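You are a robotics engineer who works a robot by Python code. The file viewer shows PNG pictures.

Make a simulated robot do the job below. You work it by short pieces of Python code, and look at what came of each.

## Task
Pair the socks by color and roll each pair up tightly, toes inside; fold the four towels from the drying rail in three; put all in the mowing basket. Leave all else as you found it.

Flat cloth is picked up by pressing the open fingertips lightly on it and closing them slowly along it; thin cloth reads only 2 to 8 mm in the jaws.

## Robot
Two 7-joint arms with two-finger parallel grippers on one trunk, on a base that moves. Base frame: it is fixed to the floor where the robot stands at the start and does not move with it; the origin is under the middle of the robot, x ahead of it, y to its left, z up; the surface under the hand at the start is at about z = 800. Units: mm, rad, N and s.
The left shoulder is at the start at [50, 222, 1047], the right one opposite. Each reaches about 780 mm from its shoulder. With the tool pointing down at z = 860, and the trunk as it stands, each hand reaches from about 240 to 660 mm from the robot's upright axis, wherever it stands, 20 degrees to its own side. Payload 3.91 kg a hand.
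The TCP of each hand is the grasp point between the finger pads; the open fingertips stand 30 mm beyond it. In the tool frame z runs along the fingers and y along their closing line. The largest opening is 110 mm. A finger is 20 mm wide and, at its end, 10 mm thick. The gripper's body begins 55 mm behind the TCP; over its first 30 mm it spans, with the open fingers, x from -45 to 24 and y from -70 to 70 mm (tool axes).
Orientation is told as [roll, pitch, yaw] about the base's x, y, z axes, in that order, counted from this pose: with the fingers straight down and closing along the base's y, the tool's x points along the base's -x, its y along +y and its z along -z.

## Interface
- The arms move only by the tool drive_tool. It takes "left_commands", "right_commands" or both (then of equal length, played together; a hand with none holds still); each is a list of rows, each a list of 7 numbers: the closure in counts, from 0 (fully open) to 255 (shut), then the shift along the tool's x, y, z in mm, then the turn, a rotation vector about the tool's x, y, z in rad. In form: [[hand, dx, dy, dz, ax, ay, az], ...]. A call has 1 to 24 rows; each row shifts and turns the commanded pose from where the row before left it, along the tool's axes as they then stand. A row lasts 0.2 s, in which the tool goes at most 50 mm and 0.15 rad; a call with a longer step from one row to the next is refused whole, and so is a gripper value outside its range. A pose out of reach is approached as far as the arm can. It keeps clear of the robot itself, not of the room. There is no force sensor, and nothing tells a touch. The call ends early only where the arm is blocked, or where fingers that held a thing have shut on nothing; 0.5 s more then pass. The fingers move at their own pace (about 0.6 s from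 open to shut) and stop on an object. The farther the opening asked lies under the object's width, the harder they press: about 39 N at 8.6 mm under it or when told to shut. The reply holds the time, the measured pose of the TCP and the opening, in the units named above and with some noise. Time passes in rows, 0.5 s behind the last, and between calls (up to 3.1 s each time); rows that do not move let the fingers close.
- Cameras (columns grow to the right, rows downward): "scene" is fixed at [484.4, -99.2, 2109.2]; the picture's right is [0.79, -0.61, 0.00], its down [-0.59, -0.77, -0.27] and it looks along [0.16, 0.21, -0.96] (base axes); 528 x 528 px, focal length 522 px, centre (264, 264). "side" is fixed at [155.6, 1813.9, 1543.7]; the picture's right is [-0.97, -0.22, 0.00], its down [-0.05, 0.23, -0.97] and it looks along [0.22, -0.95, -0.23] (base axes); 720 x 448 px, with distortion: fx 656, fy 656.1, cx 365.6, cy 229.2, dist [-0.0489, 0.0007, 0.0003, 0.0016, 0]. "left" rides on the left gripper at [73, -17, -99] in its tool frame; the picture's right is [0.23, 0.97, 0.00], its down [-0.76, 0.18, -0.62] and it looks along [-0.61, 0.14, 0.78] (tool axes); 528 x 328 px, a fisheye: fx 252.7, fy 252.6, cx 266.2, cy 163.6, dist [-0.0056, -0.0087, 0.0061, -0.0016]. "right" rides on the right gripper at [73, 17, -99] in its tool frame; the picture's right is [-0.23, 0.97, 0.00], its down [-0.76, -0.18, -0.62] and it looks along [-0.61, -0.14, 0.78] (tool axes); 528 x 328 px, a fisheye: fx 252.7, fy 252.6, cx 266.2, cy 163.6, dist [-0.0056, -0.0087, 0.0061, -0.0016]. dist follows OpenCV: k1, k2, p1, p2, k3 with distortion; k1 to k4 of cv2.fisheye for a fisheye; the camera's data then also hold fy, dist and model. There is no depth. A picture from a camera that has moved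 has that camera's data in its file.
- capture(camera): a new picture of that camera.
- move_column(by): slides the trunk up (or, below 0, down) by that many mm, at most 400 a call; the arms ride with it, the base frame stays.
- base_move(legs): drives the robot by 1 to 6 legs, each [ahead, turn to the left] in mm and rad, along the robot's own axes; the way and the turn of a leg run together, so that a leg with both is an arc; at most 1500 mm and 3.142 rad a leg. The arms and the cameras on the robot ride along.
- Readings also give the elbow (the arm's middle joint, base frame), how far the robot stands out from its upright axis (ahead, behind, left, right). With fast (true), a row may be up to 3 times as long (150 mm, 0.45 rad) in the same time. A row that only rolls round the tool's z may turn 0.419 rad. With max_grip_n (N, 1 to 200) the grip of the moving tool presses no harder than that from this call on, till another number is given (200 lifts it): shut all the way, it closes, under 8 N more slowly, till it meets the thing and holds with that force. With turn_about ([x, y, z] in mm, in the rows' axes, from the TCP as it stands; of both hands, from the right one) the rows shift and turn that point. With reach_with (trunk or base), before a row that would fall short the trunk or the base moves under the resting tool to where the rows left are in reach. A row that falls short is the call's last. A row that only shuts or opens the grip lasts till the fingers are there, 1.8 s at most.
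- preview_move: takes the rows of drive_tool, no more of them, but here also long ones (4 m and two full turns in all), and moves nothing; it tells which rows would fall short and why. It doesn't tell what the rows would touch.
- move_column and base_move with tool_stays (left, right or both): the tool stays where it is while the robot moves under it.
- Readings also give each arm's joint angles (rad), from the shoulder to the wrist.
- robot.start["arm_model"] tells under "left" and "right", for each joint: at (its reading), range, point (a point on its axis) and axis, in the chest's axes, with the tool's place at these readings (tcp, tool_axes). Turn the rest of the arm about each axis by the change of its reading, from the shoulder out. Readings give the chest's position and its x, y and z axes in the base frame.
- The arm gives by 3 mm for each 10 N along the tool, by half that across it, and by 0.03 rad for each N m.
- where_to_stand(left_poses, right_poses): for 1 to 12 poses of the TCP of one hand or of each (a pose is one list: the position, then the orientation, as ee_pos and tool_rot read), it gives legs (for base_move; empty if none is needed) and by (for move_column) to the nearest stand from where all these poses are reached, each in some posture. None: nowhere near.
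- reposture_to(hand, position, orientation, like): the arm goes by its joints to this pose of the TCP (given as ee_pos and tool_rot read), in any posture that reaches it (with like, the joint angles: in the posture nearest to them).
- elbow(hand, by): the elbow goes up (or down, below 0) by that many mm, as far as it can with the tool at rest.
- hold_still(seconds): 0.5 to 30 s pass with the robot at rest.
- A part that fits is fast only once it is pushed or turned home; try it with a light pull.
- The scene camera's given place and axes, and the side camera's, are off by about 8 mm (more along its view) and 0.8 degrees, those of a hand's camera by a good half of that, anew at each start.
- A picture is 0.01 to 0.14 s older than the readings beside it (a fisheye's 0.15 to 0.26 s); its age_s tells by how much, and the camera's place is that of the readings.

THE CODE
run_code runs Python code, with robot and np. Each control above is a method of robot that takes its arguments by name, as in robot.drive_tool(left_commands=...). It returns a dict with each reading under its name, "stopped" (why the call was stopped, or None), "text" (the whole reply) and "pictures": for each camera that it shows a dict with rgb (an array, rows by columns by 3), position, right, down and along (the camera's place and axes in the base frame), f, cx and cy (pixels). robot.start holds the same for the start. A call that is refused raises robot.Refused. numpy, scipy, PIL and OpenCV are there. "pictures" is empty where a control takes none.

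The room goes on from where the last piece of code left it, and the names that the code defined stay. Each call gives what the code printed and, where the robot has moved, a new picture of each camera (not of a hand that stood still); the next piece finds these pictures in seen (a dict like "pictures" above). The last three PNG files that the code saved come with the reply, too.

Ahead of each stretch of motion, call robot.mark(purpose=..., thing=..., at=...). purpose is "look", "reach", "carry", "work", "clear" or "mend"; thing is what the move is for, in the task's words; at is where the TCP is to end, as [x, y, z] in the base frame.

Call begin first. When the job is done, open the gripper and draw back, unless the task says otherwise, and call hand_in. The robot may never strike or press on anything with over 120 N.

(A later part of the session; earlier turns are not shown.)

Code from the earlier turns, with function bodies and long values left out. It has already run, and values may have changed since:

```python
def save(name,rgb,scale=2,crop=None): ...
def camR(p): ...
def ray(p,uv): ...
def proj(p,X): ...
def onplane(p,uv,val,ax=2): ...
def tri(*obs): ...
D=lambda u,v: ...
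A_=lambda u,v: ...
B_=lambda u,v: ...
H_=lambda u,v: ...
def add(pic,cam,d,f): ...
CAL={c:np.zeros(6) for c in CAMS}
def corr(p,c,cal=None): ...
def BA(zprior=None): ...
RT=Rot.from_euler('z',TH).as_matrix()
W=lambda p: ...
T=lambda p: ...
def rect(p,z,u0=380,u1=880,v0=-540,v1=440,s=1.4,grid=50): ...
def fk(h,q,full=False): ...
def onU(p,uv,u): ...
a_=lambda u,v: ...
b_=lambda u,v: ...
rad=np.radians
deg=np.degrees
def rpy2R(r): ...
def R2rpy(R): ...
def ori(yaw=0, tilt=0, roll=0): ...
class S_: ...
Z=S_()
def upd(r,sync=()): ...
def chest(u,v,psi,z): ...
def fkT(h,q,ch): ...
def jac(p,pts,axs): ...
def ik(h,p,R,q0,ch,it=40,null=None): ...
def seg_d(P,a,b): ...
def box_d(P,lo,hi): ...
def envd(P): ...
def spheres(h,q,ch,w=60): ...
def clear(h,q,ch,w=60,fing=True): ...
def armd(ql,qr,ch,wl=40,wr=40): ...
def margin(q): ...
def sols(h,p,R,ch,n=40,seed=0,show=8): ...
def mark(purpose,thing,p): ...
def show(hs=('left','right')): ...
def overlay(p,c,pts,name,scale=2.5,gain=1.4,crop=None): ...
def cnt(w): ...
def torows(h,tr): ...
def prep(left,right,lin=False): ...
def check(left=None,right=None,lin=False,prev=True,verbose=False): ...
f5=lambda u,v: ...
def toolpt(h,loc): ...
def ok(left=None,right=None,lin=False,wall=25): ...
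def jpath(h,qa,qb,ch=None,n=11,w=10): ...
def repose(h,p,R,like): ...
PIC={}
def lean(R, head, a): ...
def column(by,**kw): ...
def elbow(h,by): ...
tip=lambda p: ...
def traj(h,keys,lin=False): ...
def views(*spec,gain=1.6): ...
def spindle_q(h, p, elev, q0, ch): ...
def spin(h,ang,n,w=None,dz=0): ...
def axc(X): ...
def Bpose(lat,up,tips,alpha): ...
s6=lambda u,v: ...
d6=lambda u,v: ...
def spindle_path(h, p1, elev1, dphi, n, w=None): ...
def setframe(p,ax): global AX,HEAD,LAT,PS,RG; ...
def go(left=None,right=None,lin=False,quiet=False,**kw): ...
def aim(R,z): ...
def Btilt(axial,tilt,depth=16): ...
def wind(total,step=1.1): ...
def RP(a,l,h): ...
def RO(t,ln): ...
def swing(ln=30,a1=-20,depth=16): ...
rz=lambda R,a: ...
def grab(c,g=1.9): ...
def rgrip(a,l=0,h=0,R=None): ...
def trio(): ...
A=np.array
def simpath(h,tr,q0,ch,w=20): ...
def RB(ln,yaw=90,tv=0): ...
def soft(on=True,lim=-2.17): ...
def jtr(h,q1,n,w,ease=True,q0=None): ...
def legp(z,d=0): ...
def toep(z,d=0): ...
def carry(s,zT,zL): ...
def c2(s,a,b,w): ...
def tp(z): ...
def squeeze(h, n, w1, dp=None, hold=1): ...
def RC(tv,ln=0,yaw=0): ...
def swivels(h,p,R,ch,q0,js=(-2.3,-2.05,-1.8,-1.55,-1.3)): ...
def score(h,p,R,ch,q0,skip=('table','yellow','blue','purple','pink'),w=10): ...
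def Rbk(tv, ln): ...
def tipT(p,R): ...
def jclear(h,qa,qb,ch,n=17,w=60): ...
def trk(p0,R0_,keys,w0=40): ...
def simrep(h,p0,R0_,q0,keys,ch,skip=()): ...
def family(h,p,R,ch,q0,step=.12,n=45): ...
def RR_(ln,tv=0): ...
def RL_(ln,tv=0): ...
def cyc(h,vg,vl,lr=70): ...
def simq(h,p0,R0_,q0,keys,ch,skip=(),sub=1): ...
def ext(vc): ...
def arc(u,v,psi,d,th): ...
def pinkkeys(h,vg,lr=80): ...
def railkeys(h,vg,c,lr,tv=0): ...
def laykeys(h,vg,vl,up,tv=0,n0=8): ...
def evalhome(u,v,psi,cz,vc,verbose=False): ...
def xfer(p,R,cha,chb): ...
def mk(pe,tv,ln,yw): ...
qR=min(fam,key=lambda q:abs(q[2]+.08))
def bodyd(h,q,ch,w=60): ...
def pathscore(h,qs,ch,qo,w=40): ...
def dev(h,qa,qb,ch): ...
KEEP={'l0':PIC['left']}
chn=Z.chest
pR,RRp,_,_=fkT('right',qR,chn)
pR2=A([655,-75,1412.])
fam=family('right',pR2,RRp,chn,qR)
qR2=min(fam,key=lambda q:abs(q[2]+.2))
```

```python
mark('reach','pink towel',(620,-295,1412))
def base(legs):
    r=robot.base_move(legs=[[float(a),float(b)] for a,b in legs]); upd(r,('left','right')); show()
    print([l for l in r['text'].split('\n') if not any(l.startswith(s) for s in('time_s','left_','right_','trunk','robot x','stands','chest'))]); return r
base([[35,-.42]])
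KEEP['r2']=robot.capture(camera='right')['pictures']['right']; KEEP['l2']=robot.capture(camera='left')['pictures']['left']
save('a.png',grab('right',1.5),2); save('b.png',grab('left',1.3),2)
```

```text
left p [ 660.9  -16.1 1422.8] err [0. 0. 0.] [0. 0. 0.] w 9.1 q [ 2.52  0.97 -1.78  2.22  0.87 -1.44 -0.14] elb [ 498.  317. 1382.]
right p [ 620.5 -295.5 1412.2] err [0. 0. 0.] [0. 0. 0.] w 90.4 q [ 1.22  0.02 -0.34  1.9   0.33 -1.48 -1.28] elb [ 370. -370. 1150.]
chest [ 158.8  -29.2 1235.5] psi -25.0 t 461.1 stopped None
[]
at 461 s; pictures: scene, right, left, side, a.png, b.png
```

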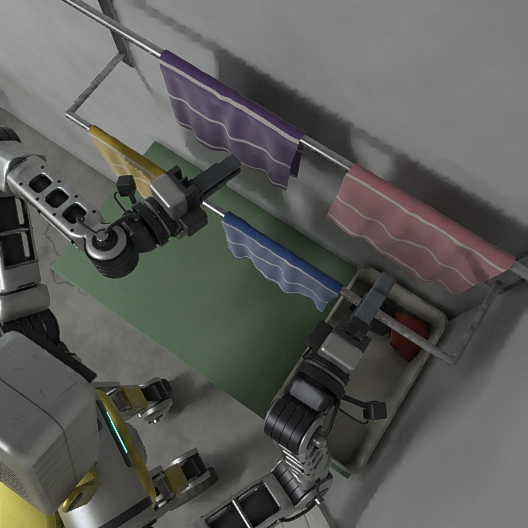

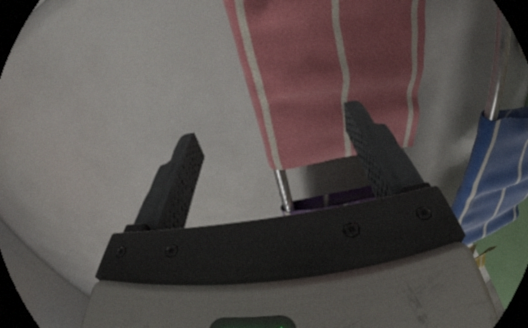

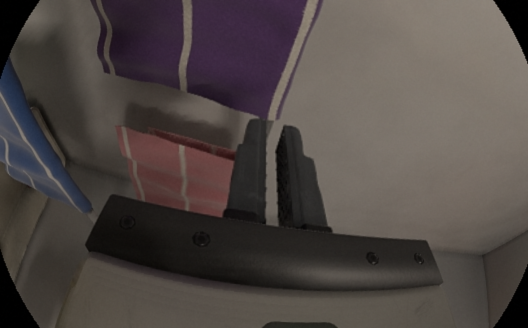

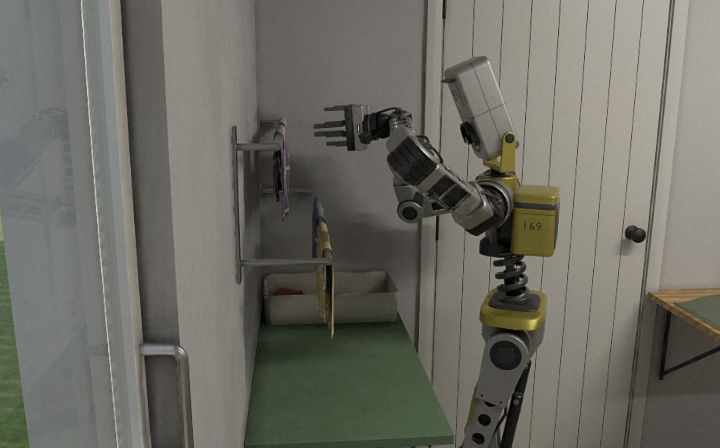

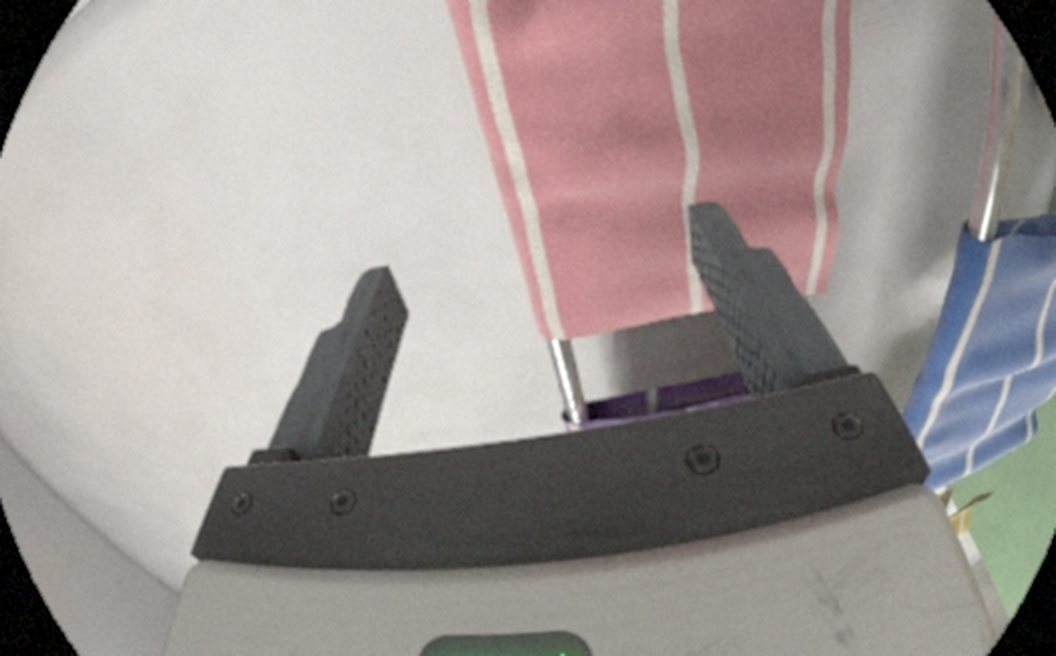

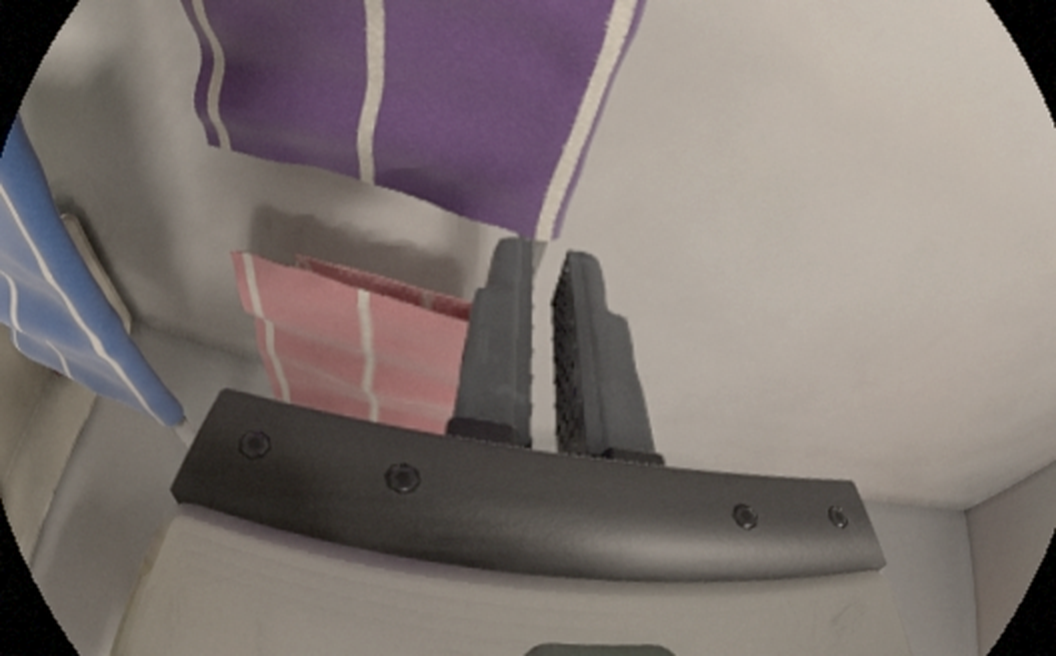

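```python
def K_(n): return corr(KEEP[n],'left' if n[0]=='l' else 'right')
def t2(*o):
    X,e=tri(*[(K_(n),((x+.5)/2-.5,(y+.5)/2-.5)) for n,x,y in o]); return T(X).round(1),e
print('pink corner',t2(('r2',826,292),('l2',231,252)))
print('pink s1',t2(('r2',812,294),('l2',247,253)))
print('pink s2',t2(('r2',697,313),('l2',364,290)))
print('purple s3',t2(('l2',544,239),('r1',468,68)))
print('purple s2',t2(('l2',367,183),('r1',690,44)))
print('purple corner',t2(('l2',207,145),('r1',873,43)))
print('purple left corner',t2(('l0',540,189),('l1',267,129)),'s2',t2(('l0',687,244),('l1',400,166)),'top',t2(('l0',798,288),('l1',538,205)))
def onv(n,x,y,val,ax=1):
    p=K_(n); d=RT.T@ray(p,((x+.5)/2-.5,(y+.5)/2-.5))[0]; o=T(p['position']); return (o+d*(val-o[ax])/d[ax]).round(1)
print('purple back',onv('r1',811,6,-80),onv('r1',614,15,-80),'pink back',onv('l2',297,257,-165),onv('l2',430,293,-165))
print('pink top',onv('r2',557,338,766,0),onv('r2',538,332,774,0))
print({c:CAL[c].round(4) for c in CAL})
for n,crop in(('r1',(190,0,290,60)),('r2',(250,150,330,225))):
    save(n+'.png',np.clip(KEEP[n]['rgb']*1.7,0,255).astype(np.uint8),10,crop)
save('l1.png',np.clip(KEEP['l1']['rgb']*1.4,0,255).astype(np.uint8),8,(240,0,330,125))
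```

```text
pink corner (array([ 767.9, -157.4, 1228.6]), [2.0, 2.0])
pink s1 (array([ 769.8, -157.1, 1240.1]), [2.7, 2.7])
pink s2 (array([ 769.3, -162.1, 1326.8]), [2.0, 2.0])
purple s3 (array([ 766.4,  -80.5, 1422.7]), [2.5, 2.5])
purple s2 (array([ 765.7,  -72.8, 1332.6]), [1.5, 1.5])
purple corner (array([ 765.8,  -67.9, 1235.7]), [0.7, 0.7])
purple left corner (array([ 771.7,  187.9, 1229.1]), [0.2, 0.2]) s2 (array([ 768.6,  181.6, 1329.9]), [0.7, 0.7]) top (array([ 764.1,  179.5, 1419.7]), [0.6, 0.6])
purple back [ 779.5  -80.  1265.3] [ 785.7  -80.  1357.2] pink back [ 784.6 -165.  1273.6] [ 782.8 -165.  1368.7]
pink top [ 766.  -167.9 1417.7] [ 774.  -169.5 1429.2]
{'scene': array([-0.9905,  2.8374, -4.2087, -0.0059,  0.0048,  0.0119]), 'side': array([-1.361 , -0.0725,  2.3365, -0.0082, -0.0028,  0.0094]), 'left': array([-2.6626, -3.471 , -5.8655, -0.0027,  0.0007,  0.0019]), 'right': array([ 1.3414, -0.4842, -3.2059, -0.001 ,  0.0027,  0.0036])}
at 461 s; pictures: r1.png, r2.png, l1.png
```

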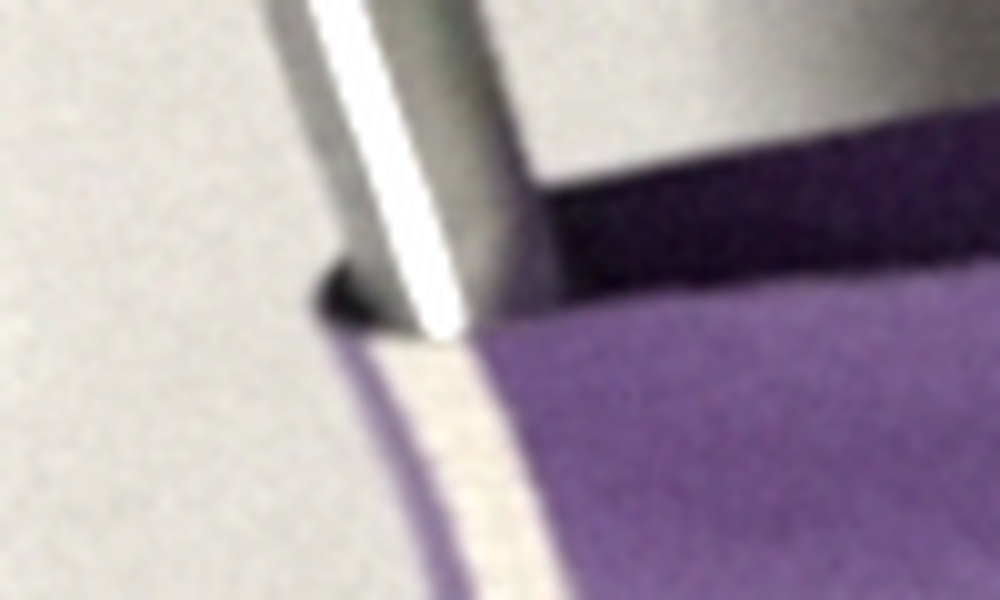

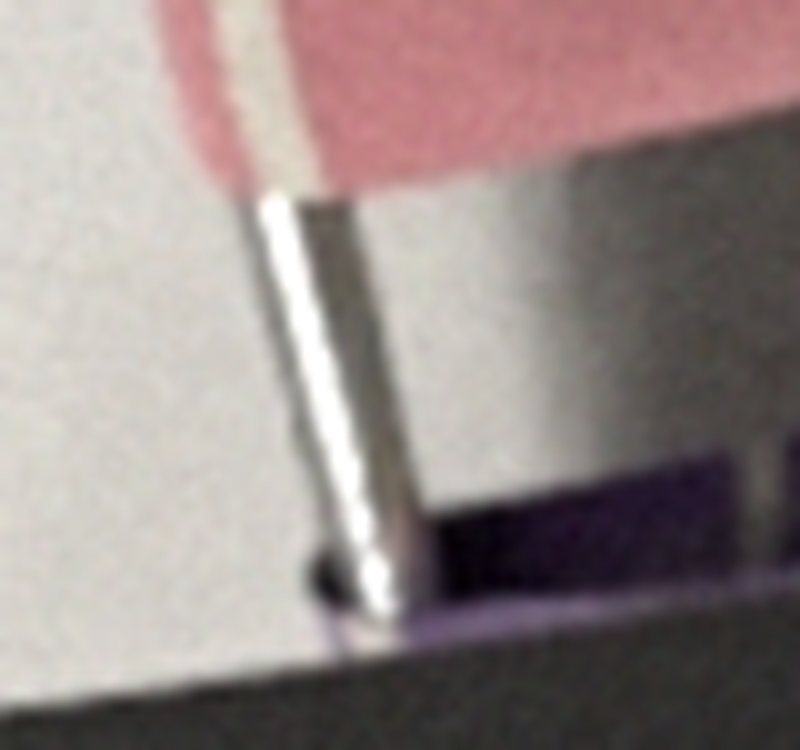

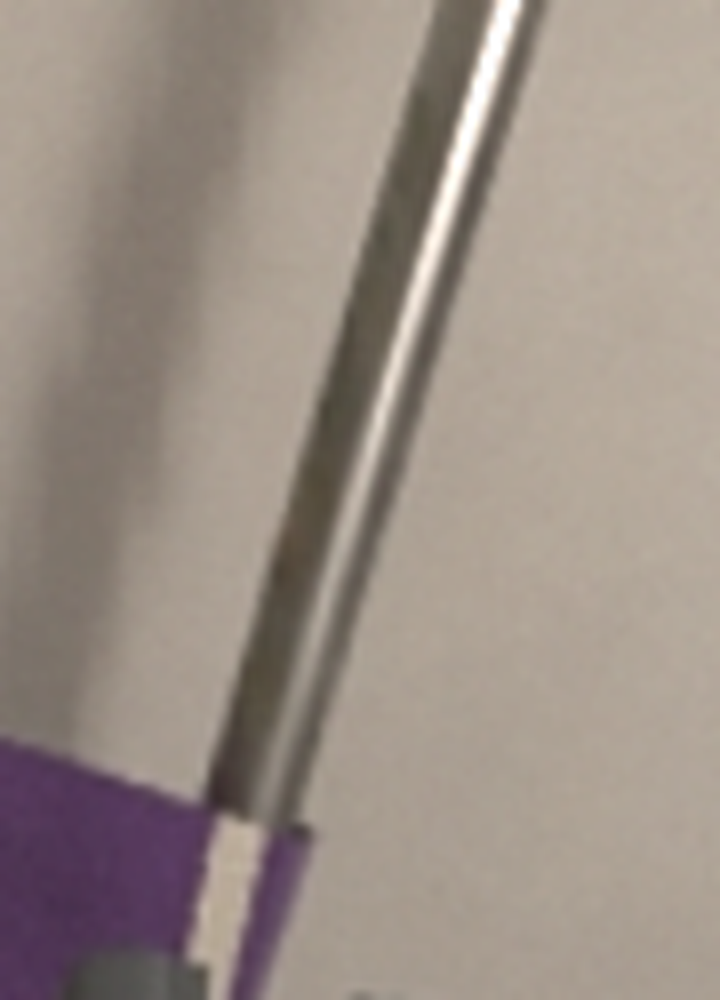

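```python
def onu(n,x,y,x0,y0,s,val=777):
    p=K_(n); d=RT.T@ray(p,(x0+(x+.5)/s-.5,y0+(y+.5)/s-.5))[0]; o=T(p['position']); X=o+d*(val-o[0])/d[0]; return X.round(1),round(deg(np.arctan2(d[2],d[0])),1)
for n,x0,y0,s,pts in(('r1',190,0,10,[(265,0),(345,240),(482,0),(565,270),(314,305)]),('r2',250,150,10,[(236,200),(330,545),(354,200),(428,520),(305,580),(155,0)]),('l1',240,0,8,[(548,0),(292,820),(438,0),(208,790),(314,835)])):
    print(n,T(K_(n)['position']).round()); [print('   ',onu(n,x,y,x0,y0,s)) for x,y in pts]
save('a.png',np.clip(KEEP['l0']['rgb']*1.4,0,255).astype(np.uint8),6,(360,0,470,160))
save('b.png',grab('side',1.9),8,(225,105,315,230))
```

```text
r1 [ 592. -186. 1399.]
    (array([ 777. , -109.6, 1425.6]), np.float64(8.3))
    (array([ 777. ,  -86.5, 1426.2]), np.float64(8.5))
    (array([ 777. , -104.5, 1410.2]), np.float64(3.6))
    (array([ 777. ,  -78.2, 1410.1]), np.float64(3.5))
    (array([ 777. ,  -81.3, 1430.4]), np.float64(9.7))
r2 [ 518. -371. 1399.]
    (array([ 777. , -159.3, 1425.3]), np.float64(5.8))
    (array([ 777. ,  -89.6, 1425.4]), np.float64(5.8))
    (array([ 777. , -155.2, 1410.1]), np.float64(2.4))
    (array([ 777. ,  -90.8, 1410.1]), np.float64(2.4))
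    (array([ 777. ,  -82.9, 1430.5]), np.float64(6.9))
    (array([ 777. , -193.5, 1428.4]), np.float64(6.5))
l1 [ 464.  257. 1408.]
    (array([ 777. ,  314.9, 1430.1]), np.float64(4.0))
    (array([ 777. ,  178.4, 1429. ]), np.float64(3.8))
    (array([ 777. ,  309.8, 1414.6]), np.float64(1.2))
    (array([ 777. ,  179.5, 1414.9]), np.float64(1.3))
    (array([ 777. ,  177. , 1433.1]), np.float64(4.6))
at 461 s; pictures: a.png, b.png
```

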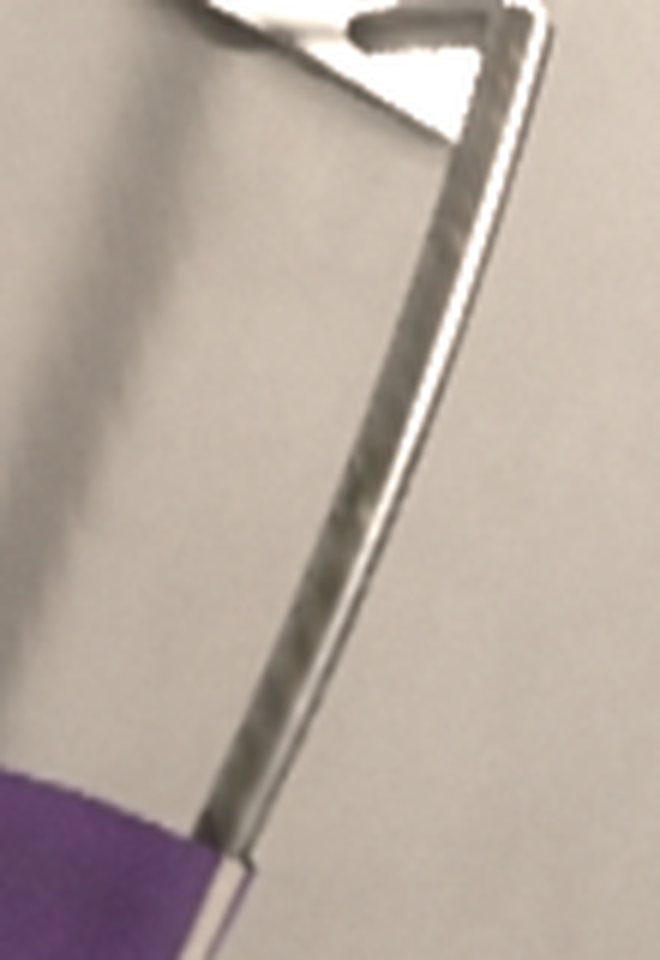

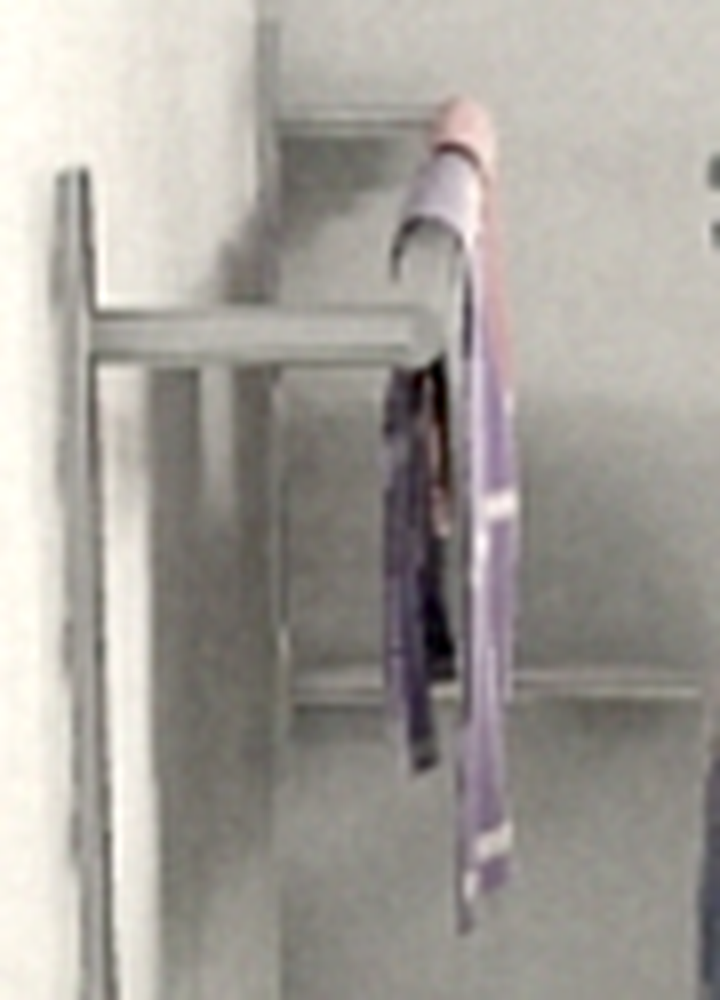

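```python
ps=corr(robot.capture(camera='scene')['pictures']['scene'],'scene')
def ons(x,y,z): return T(onplane(ps,(x,y),z)[0]).round(1)
print('pink top ends',ons(355,165,1426),ons(515,259,1426),'purple',ons(163,51,1426),ons(304,135,1426),'blue',ons(226,212,1197),ons(341,286,1197),'yellow',ons(93,126,1197),ons(199,192,1197))
def axes(lr): zt=A([np.sin(rad(lr)),0,-np.cos(rad(lr))]); return zt,A([-zt[2],0,zt[0]])
def padpose(c,vg,lr,tv,s,gap,w,h):
    # upper pad 'gap' above the rail axis, fingertips s beyond it
    zt,nt=axes(lr); R=(RR_ if h=='right' else RL_)(lr,tv); tip=A([c[0],vg,c[1]],float)+s*zt+(gap-w/2)*nt
    return tip-30*R[:,2],R,w
CU=(777.,1418.5); LR=80
for tvl in(6,10,14):
    K={}
    for h,vg,tv in(('right',-380,0),('left',-209,tvl)):
        K[h]=[(4,*padpose(CU,vg+(12 if h=='right' else 40),LR+2,tv,-55,22,64,h)),(8,*padpose(CU,vg,LR,tv,2,17,64,h)),(14,*padpose(CU,vg,LR,tv,68,11,64,h)),(18,*padpose(CU,vg,LR,tv,6,15,40,h))]
        q,me,mm,wo=simpath(h,traj(h,K[h]),Z.q[h],Z.chest,64); print(h,tv,q.round(2),round(me),round(mm,2),{k:round(v) for k,v in wo.items() if v<40})
    check(K['left'],K['right'])
```

```text
pink top ends [ 778.8 -168.3 1426. ] [ 781.1 -423.6 1426. ] purple [ 777.4  178.6 1426. ] [ 778.1  -81.  1426. ] blue [ 679.3    9.6 1197. ] [ 679.4 -244.3 1197. ] yellow [ 680.   331.6 1197. ] [ 683.7   75.5 1197. ]
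right 0 [ 1.48 -0.   -0.28  1.1   0.49 -1.12 -1.57] 0 0.32 {'wall': 13, 'rwall': 23, 'urail': -3, 'pink': -24}
left 6 [ 2.26  0.23 -1.84  1.35  0.86 -1.4  -0.08] 0 0.38 {'wall': 13, 'urail': -3, 'purple': 37, 'pink': -24}
left n 18 step 46 mm 0.043 rad ikerr 0.1 marg 0.38 q [ 2.26  0.23 -1.84  1.35  0.86 -1.4  -0.08] elb [ 528.   98. 1418.] {'wall': (13, 14), 'urail': (-3, 14), 'pink': (-24, 12)}
right n 18 step 30 mm 0.021 rad ikerr 0.1 marg 0.32 q [ 1.48 -0.   -0.28  1.1   0.49 -1.12 -1.57] elb [ 383. -372. 1227.] {'wall': (13, 14), 'rwall': (23, 8), 'urail': (-3, 14), 'pink': (-24, 12)}
arm-arm 90
every row is in reach
right 0 [ 1.48 -0.   -0.28  1.1   0.49 -1.12 -1.57] 0 0.32 {'wall': 13, 'rwall': 23, 'urail': -3, 'pink': -24}
left 10 [ 2.26  0.28 -1.83  1.41  0.85 -1.34 -0.09] 0 0.37 {'wall': 12, 'urail': -2, 'purple': 26, 'pink': -23}
left n 18 step 45 mm 0.027 rad ikerr 0.0 marg 0.37 q [ 2.26  0.28 -1.83  1.41  0.85 -1.34 -0.09] elb [ 532.  113. 1417.] {'wall': (12, 14), 'urail': (-3, 15), 'purple': (26, 14), 'pink': (-23, 12)}
right n 18 step 30 mm 0.021 rad ikerr 0.1 marg 0.32 q [ 1.48 -0.   -0.28  1.1   0.49 -1.12 -1.57] elb [ 383. -372. 1227.] {'wall': (13, 14), 'rwall': (23, 8), 'urail': (-3, 14), 'pink': (-24, 12)}
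arm-arm 97
every row is in reach
right 0 [ 1.48 -0.   -0.28  1.1   0.49 -1.12 -1.57] 0 0.32 {'wall': 13, 'rwall': 23, 'urail': -3, 'pink': -24}
left 14 [ 2.26  0.34 -1.82  1.46  0.84 -1.27 -0.1 ] 0 0.37 {'wall': 12, 'urail': -2, 'purple': 16, 'pink': -23}
left n 18 step 44 mm 0.015 rad ikerr 0.0 marg 0.37 q [ 2.26  0.34 -1.82  1.46  0.84 -1.27 -0.1 ] elb [ 536.  128. 1414.] {'wall': (12, 14), 'urail': (-3, 15), 'purple': (16, 14), 'pink': (-23, 12)}
right n 18 step 30 mm 0.021 rad ikerr 0.1 marg 0.32 q [ 1.48 -0.   -0.28  1.1   0.49 -1.12 -1.57] elb [ 383. -372. 1227.] {'wall': (13, 14), 'rwall': (23, 8), 'urail': (-3, 14), 'pink': (-24, 12)}
arm-arm 105
every row is in reach
at 461 s; pictures: scene, side
```

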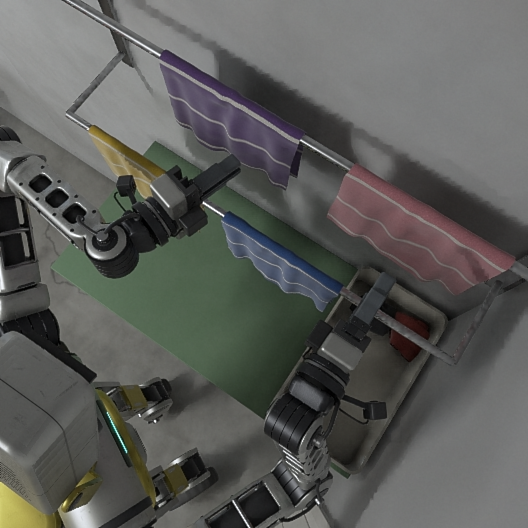

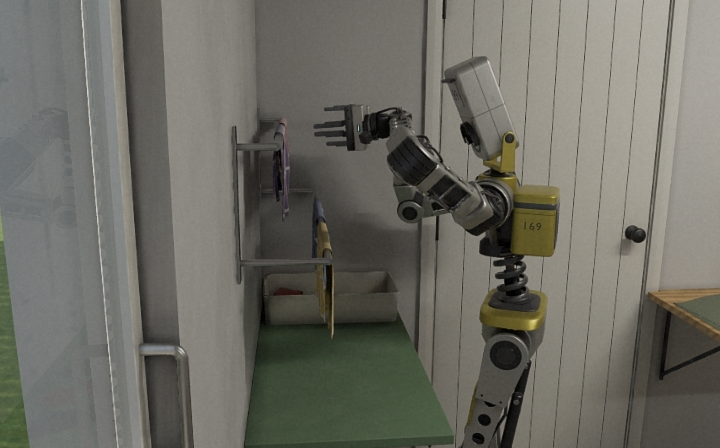

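```python
VG={'right':-383,'left':-209}; TV={'right':0,'left':2}; CU=(778.,1418.5); LR=80
K={h:[(5,*padpose(CU,VG[h]+(10 if h=='right' else 30),LR+2,TV[h]+(0 if h=='right' else 3),-50,23,64,h)),(9,*padpose(CU,VG[h],LR,TV[h],2,17,64,h))] for h in VG}
check(K['left'],K['right'])
mark('reach','pink towel',K['right'][-1][1])
go(K['left'],K['right'])
def duo(gr=1.5,gl=1.3,crop=None,s=2):
    save('a.png',grab('right',gr),s,crop); save('b.png',grab('left',gl),s,crop)
duo(); save('c.png',grab('side',1.9),7,(225,95,365,230))
```

```text
left n 9 step 41 mm 0.038 rad ikerr 0.0 marg 0.36 q [ 2.25  0.18 -1.86  1.33  0.86 -1.47 -0.05] elb [ 525.   84. 1417.] {'urail': (7, 9), 'pink': (-11, 9)}
right n 9 step 26 mm 0.017 rad ikerr 0.0 marg 0.41 q [ 1.44  0.01 -0.28  1.16  0.49 -1.13 -1.56] elb [ 381. -375. 1216.] {'rwall': (20, 9), 'urail': (7, 9), 'pink': (-11, 9)}
arm-arm 86
every row is in reach
left p [ 747.7 -207.5 1407.9] err [-0.2  0.5 -0.7] [ 0.003 -0.002 -0.004] w 63.8 q [ 2.24  0.19 -1.85  1.34  0.85 -1.48 -0.05] elb [ 527.   85. 1416.]
right p [ 748.1 -382.4 1408.3] err [ 0.3  0.6 -0.3] [ 0.002 -0.006  0.004] w 63.5 q [ 1.44  0.02 -0.3   1.16  0.5  -1.12 -1.55] elb [ 379. -378. 1216.]
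chest [ 158.9  -29.  1236. ] psi -25.0 t 463.3 stopped None
at 465 s; pictures: scene, right, left, side, a.png, b.png, c.png
```

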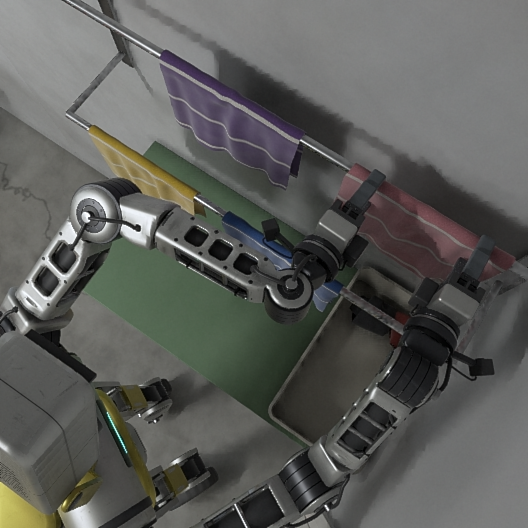

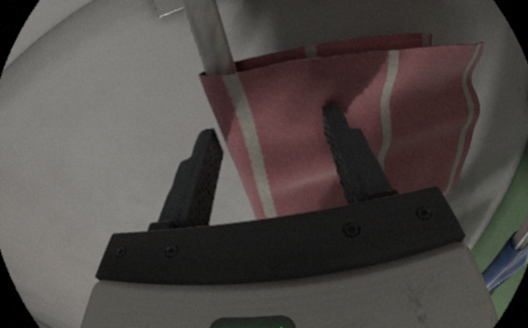

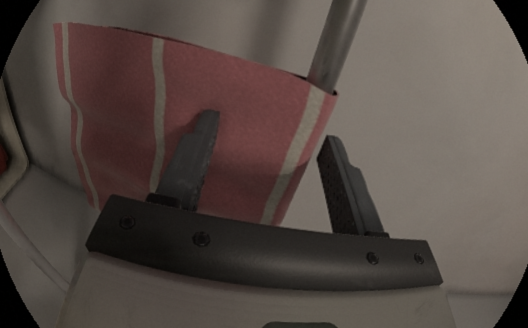

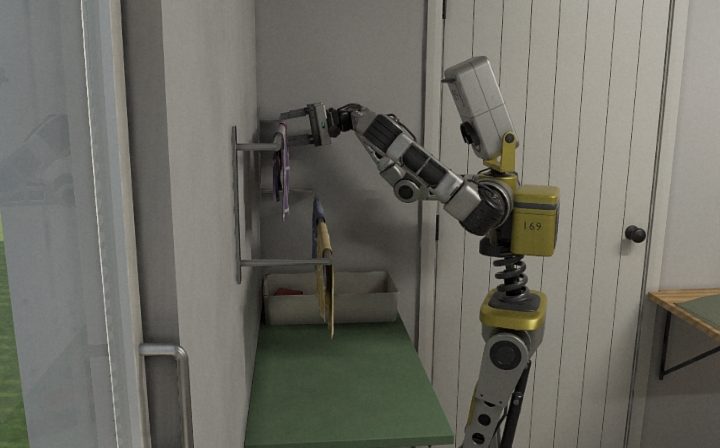

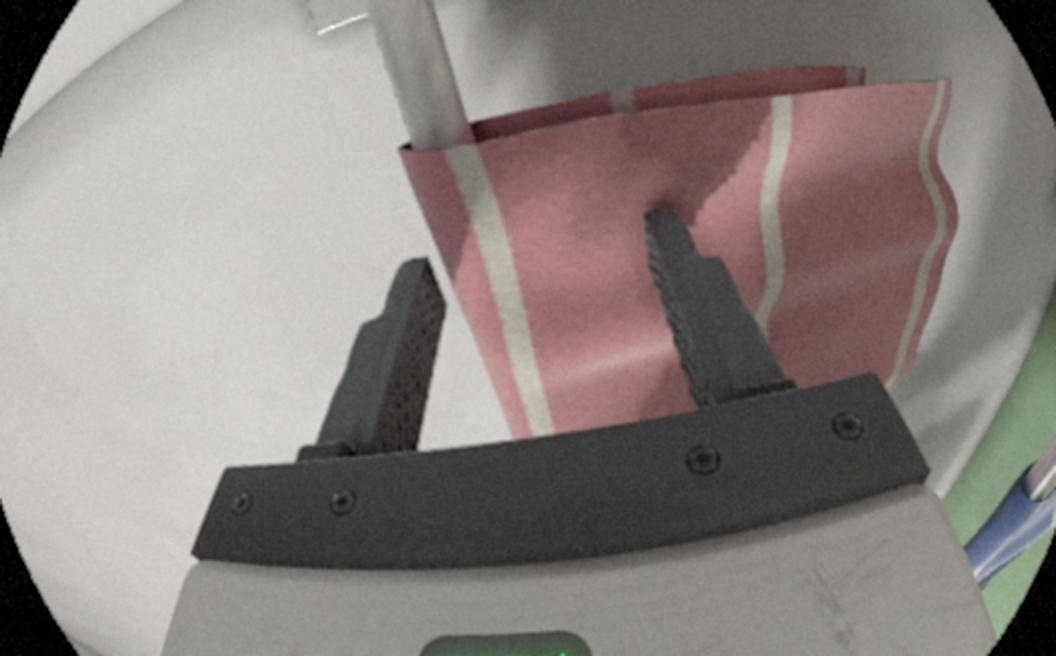

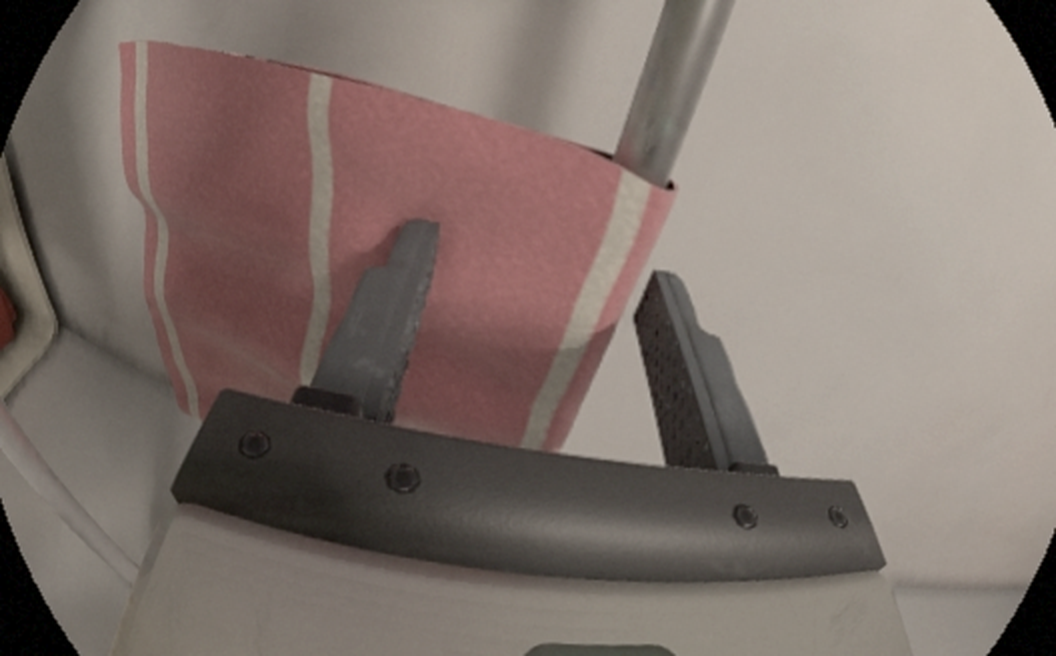

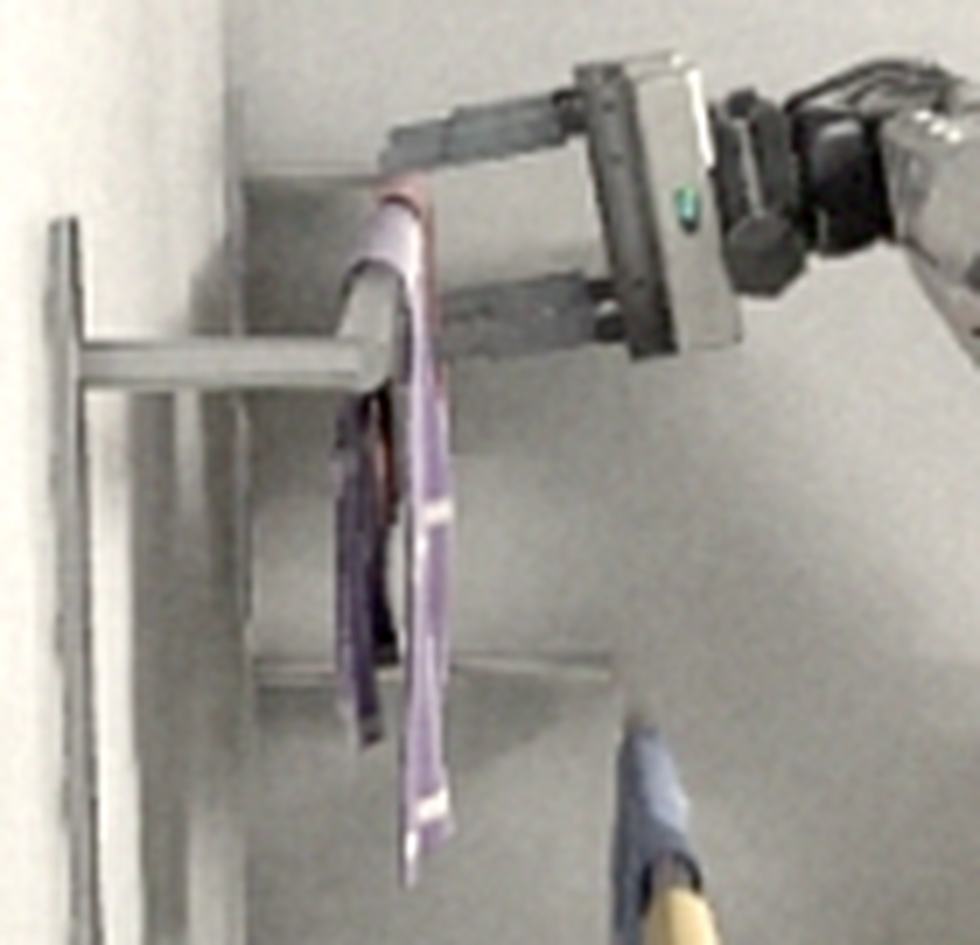

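```python
K={h:[(2,*padpose(CU,VG[h],LR,TV[h],2,10,64,h)),(4,*padpose(CU,VG[h],LR,TV[h],14,9,64,h))] for h in VG}
mark('work','pink towel',padpose(CU,VG['right'],LR,0,68,9,64,'right')[0])
go(K['left'],K['right'],lin=True)
duo(); save('c.png',grab('side',1.9),7,(225,95,365,230))
```

```text
left p [ 758.3 -207.3 1401.1] err [0.  0.6 2.5] [-0.005 -0.005  0.   ] w 61.9 q [ 2.22  0.19 -1.86  1.32  0.82 -1.46 -0.05] elb [ 531.   84. 1410.]
right p [ 757.1 -382.1 1400.6] err [-1.2  0.9  2. ] [-0.002 -0.006  0.002] w 63.8 q [ 1.44  0.01 -0.3   1.12  0.5  -1.08 -1.57] elb [ 381. -375. 1215.]
chest [ 158.4  -28.8 1236. ] psi -25.0 t 466.4 stopped None
at 467 s; pictures: scene, right, left, side, a.png, b.png, c.png
```

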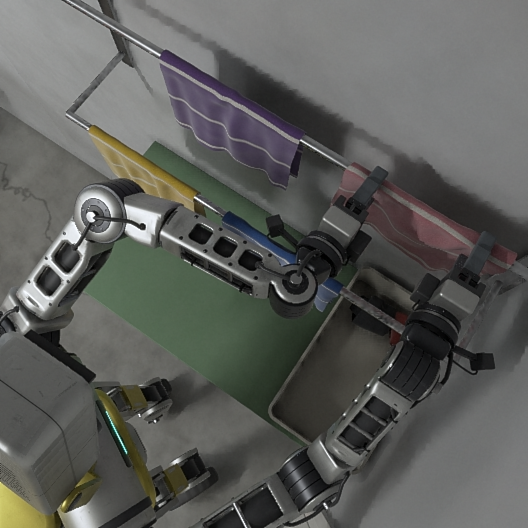

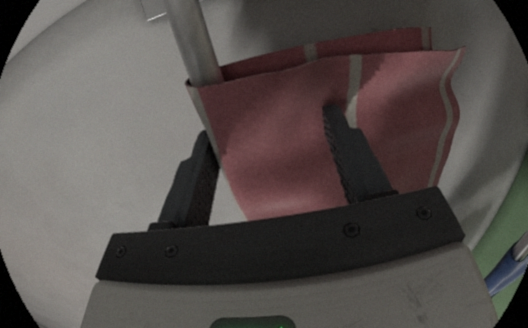

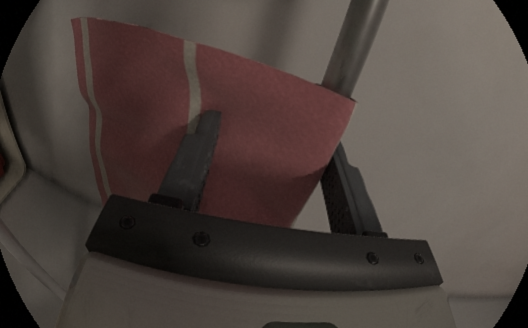

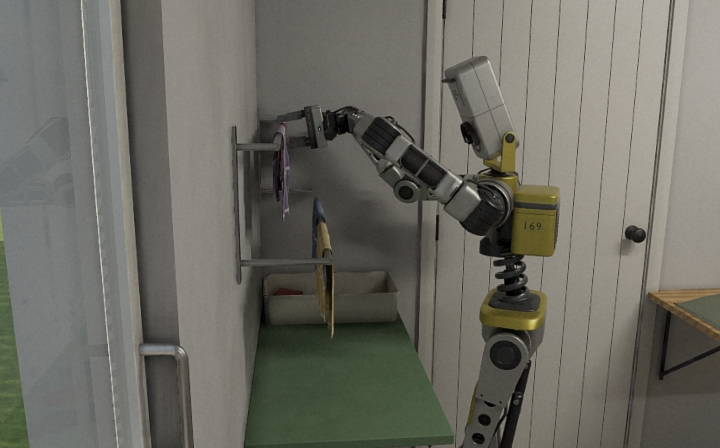

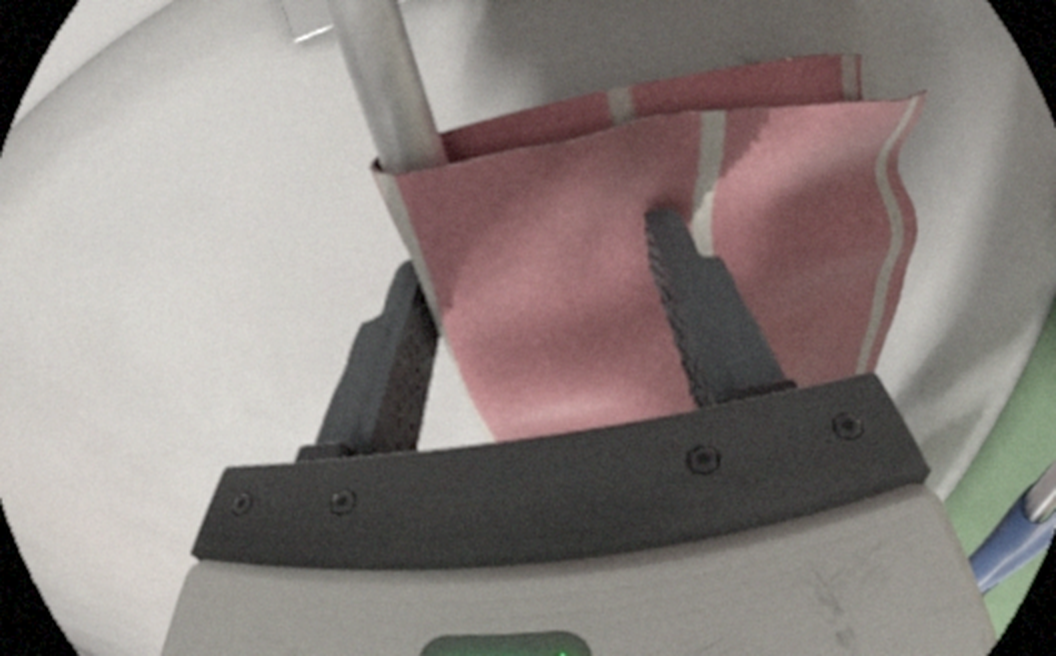

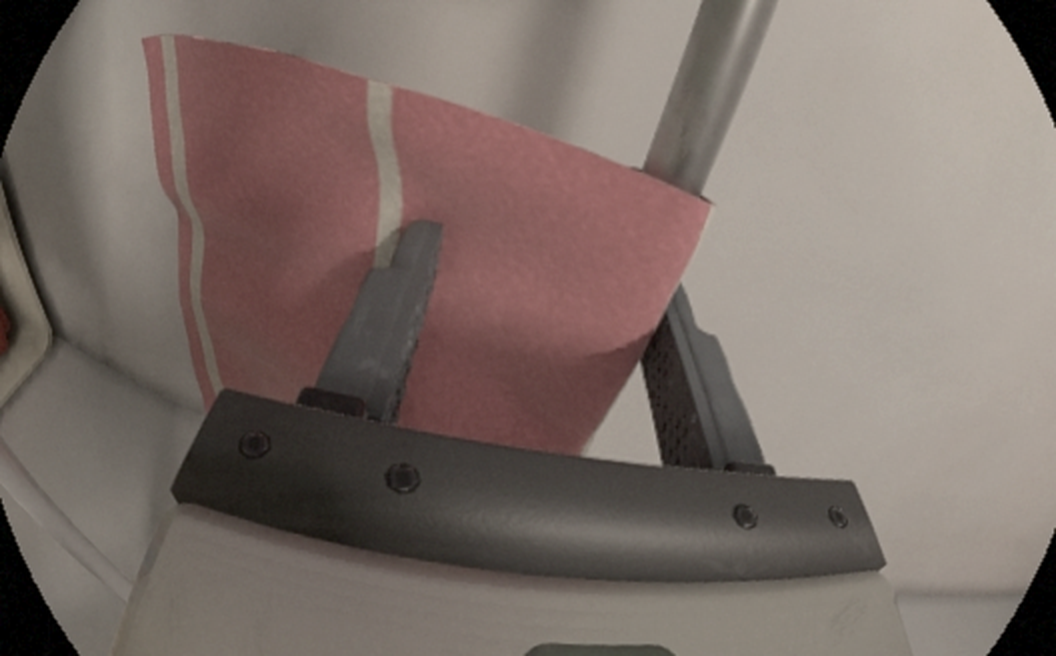

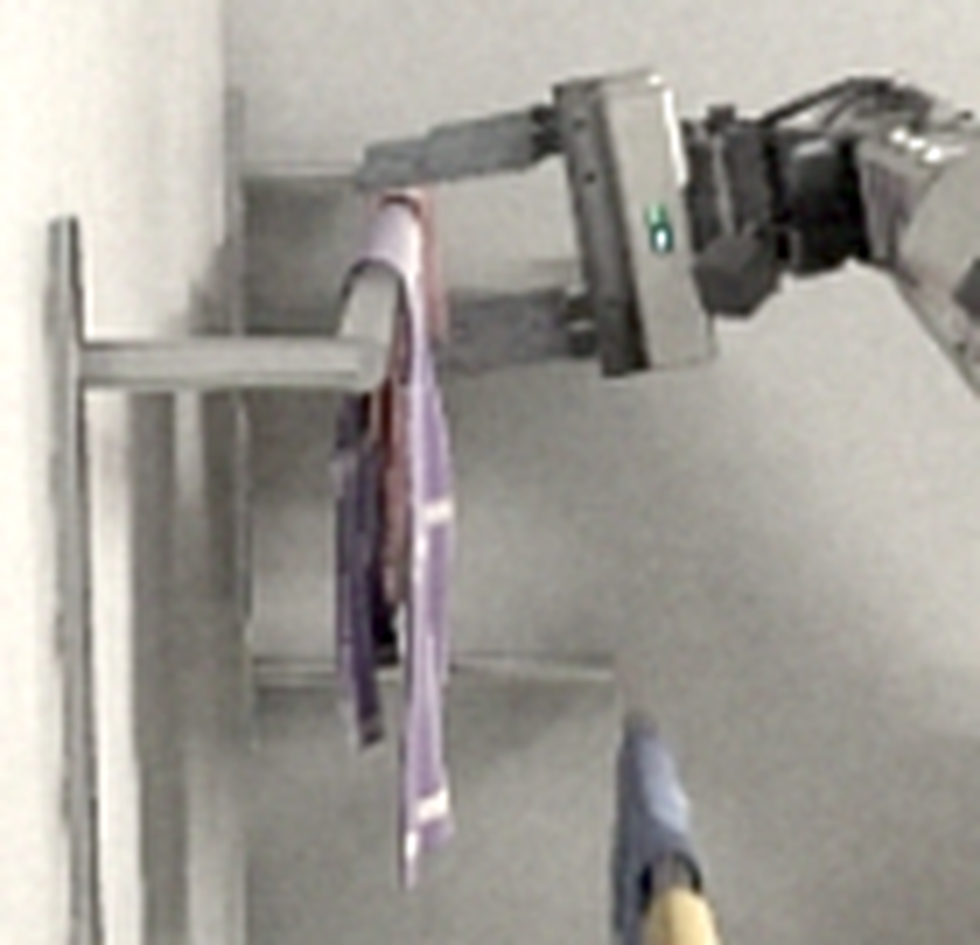

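```python
def onp(c,x,y,val,ax=1,s=2,crop=(0,0)):
    p=corr(PIC[c],c); d=RT.T@ray(p,(crop[0]+(x+.5)/s-.5,crop[1]+(y+.5)/s-.5))[0]; o=T(p['position']); return (o+d*(val-o[ax])/d[ax]).round(1)
print('L stripe2',onp('left',380,82,-163),'corner',onp('left',143,39,-160),'R stripe2',onp('right',712,111,-426),'corner',onp('right',925,93,-428),'back',onp('right',860,55,-426))
K={h:[(2,*padpose(CU,VG[h],LR,TV[h],24,10,64,h)),(8,*padpose(CU,VG[h],LR,TV[h],60,10,64,h))] for h in VG}
go(K['left'],K['right'],lin=True)
duo(); save('c.png',grab('side',1.9),7,(225,95,365,230))
```

```text
L stripe2 [ 790.  -163.  1337.7] corner [ 808.3 -160.  1212.1] R stripe2 [ 751.3 -426.  1350.6] corner [ 739.7 -428.  1293.6] back [ 792.1 -426.  1267.6]
left p [ 802.9 -207.7 1393.3] err [-0.8  0.2  1.7] [-0.003 -0.002  0.001] w 62.3 q [ 2.15  0.18 -1.87  1.16  0.79 -1.34 -0.11] elb [ 540.   75. 1393.]
right p [ 803.2 -383.  1392.6] err [-0.5  0.   1. ] [-0.004  0.     0.002] w 63.8 q [ 1.55 -0.06 -0.31  0.78  0.53 -0.9  -1.66] elb [ 389. -356. 1249.]
chest [ 158.5  -28.8 1236. ] psi -25.0 t 468.9 stopped None
at 471 s; pictures: scene, right, left, side, a.png, b.png, c.png
```

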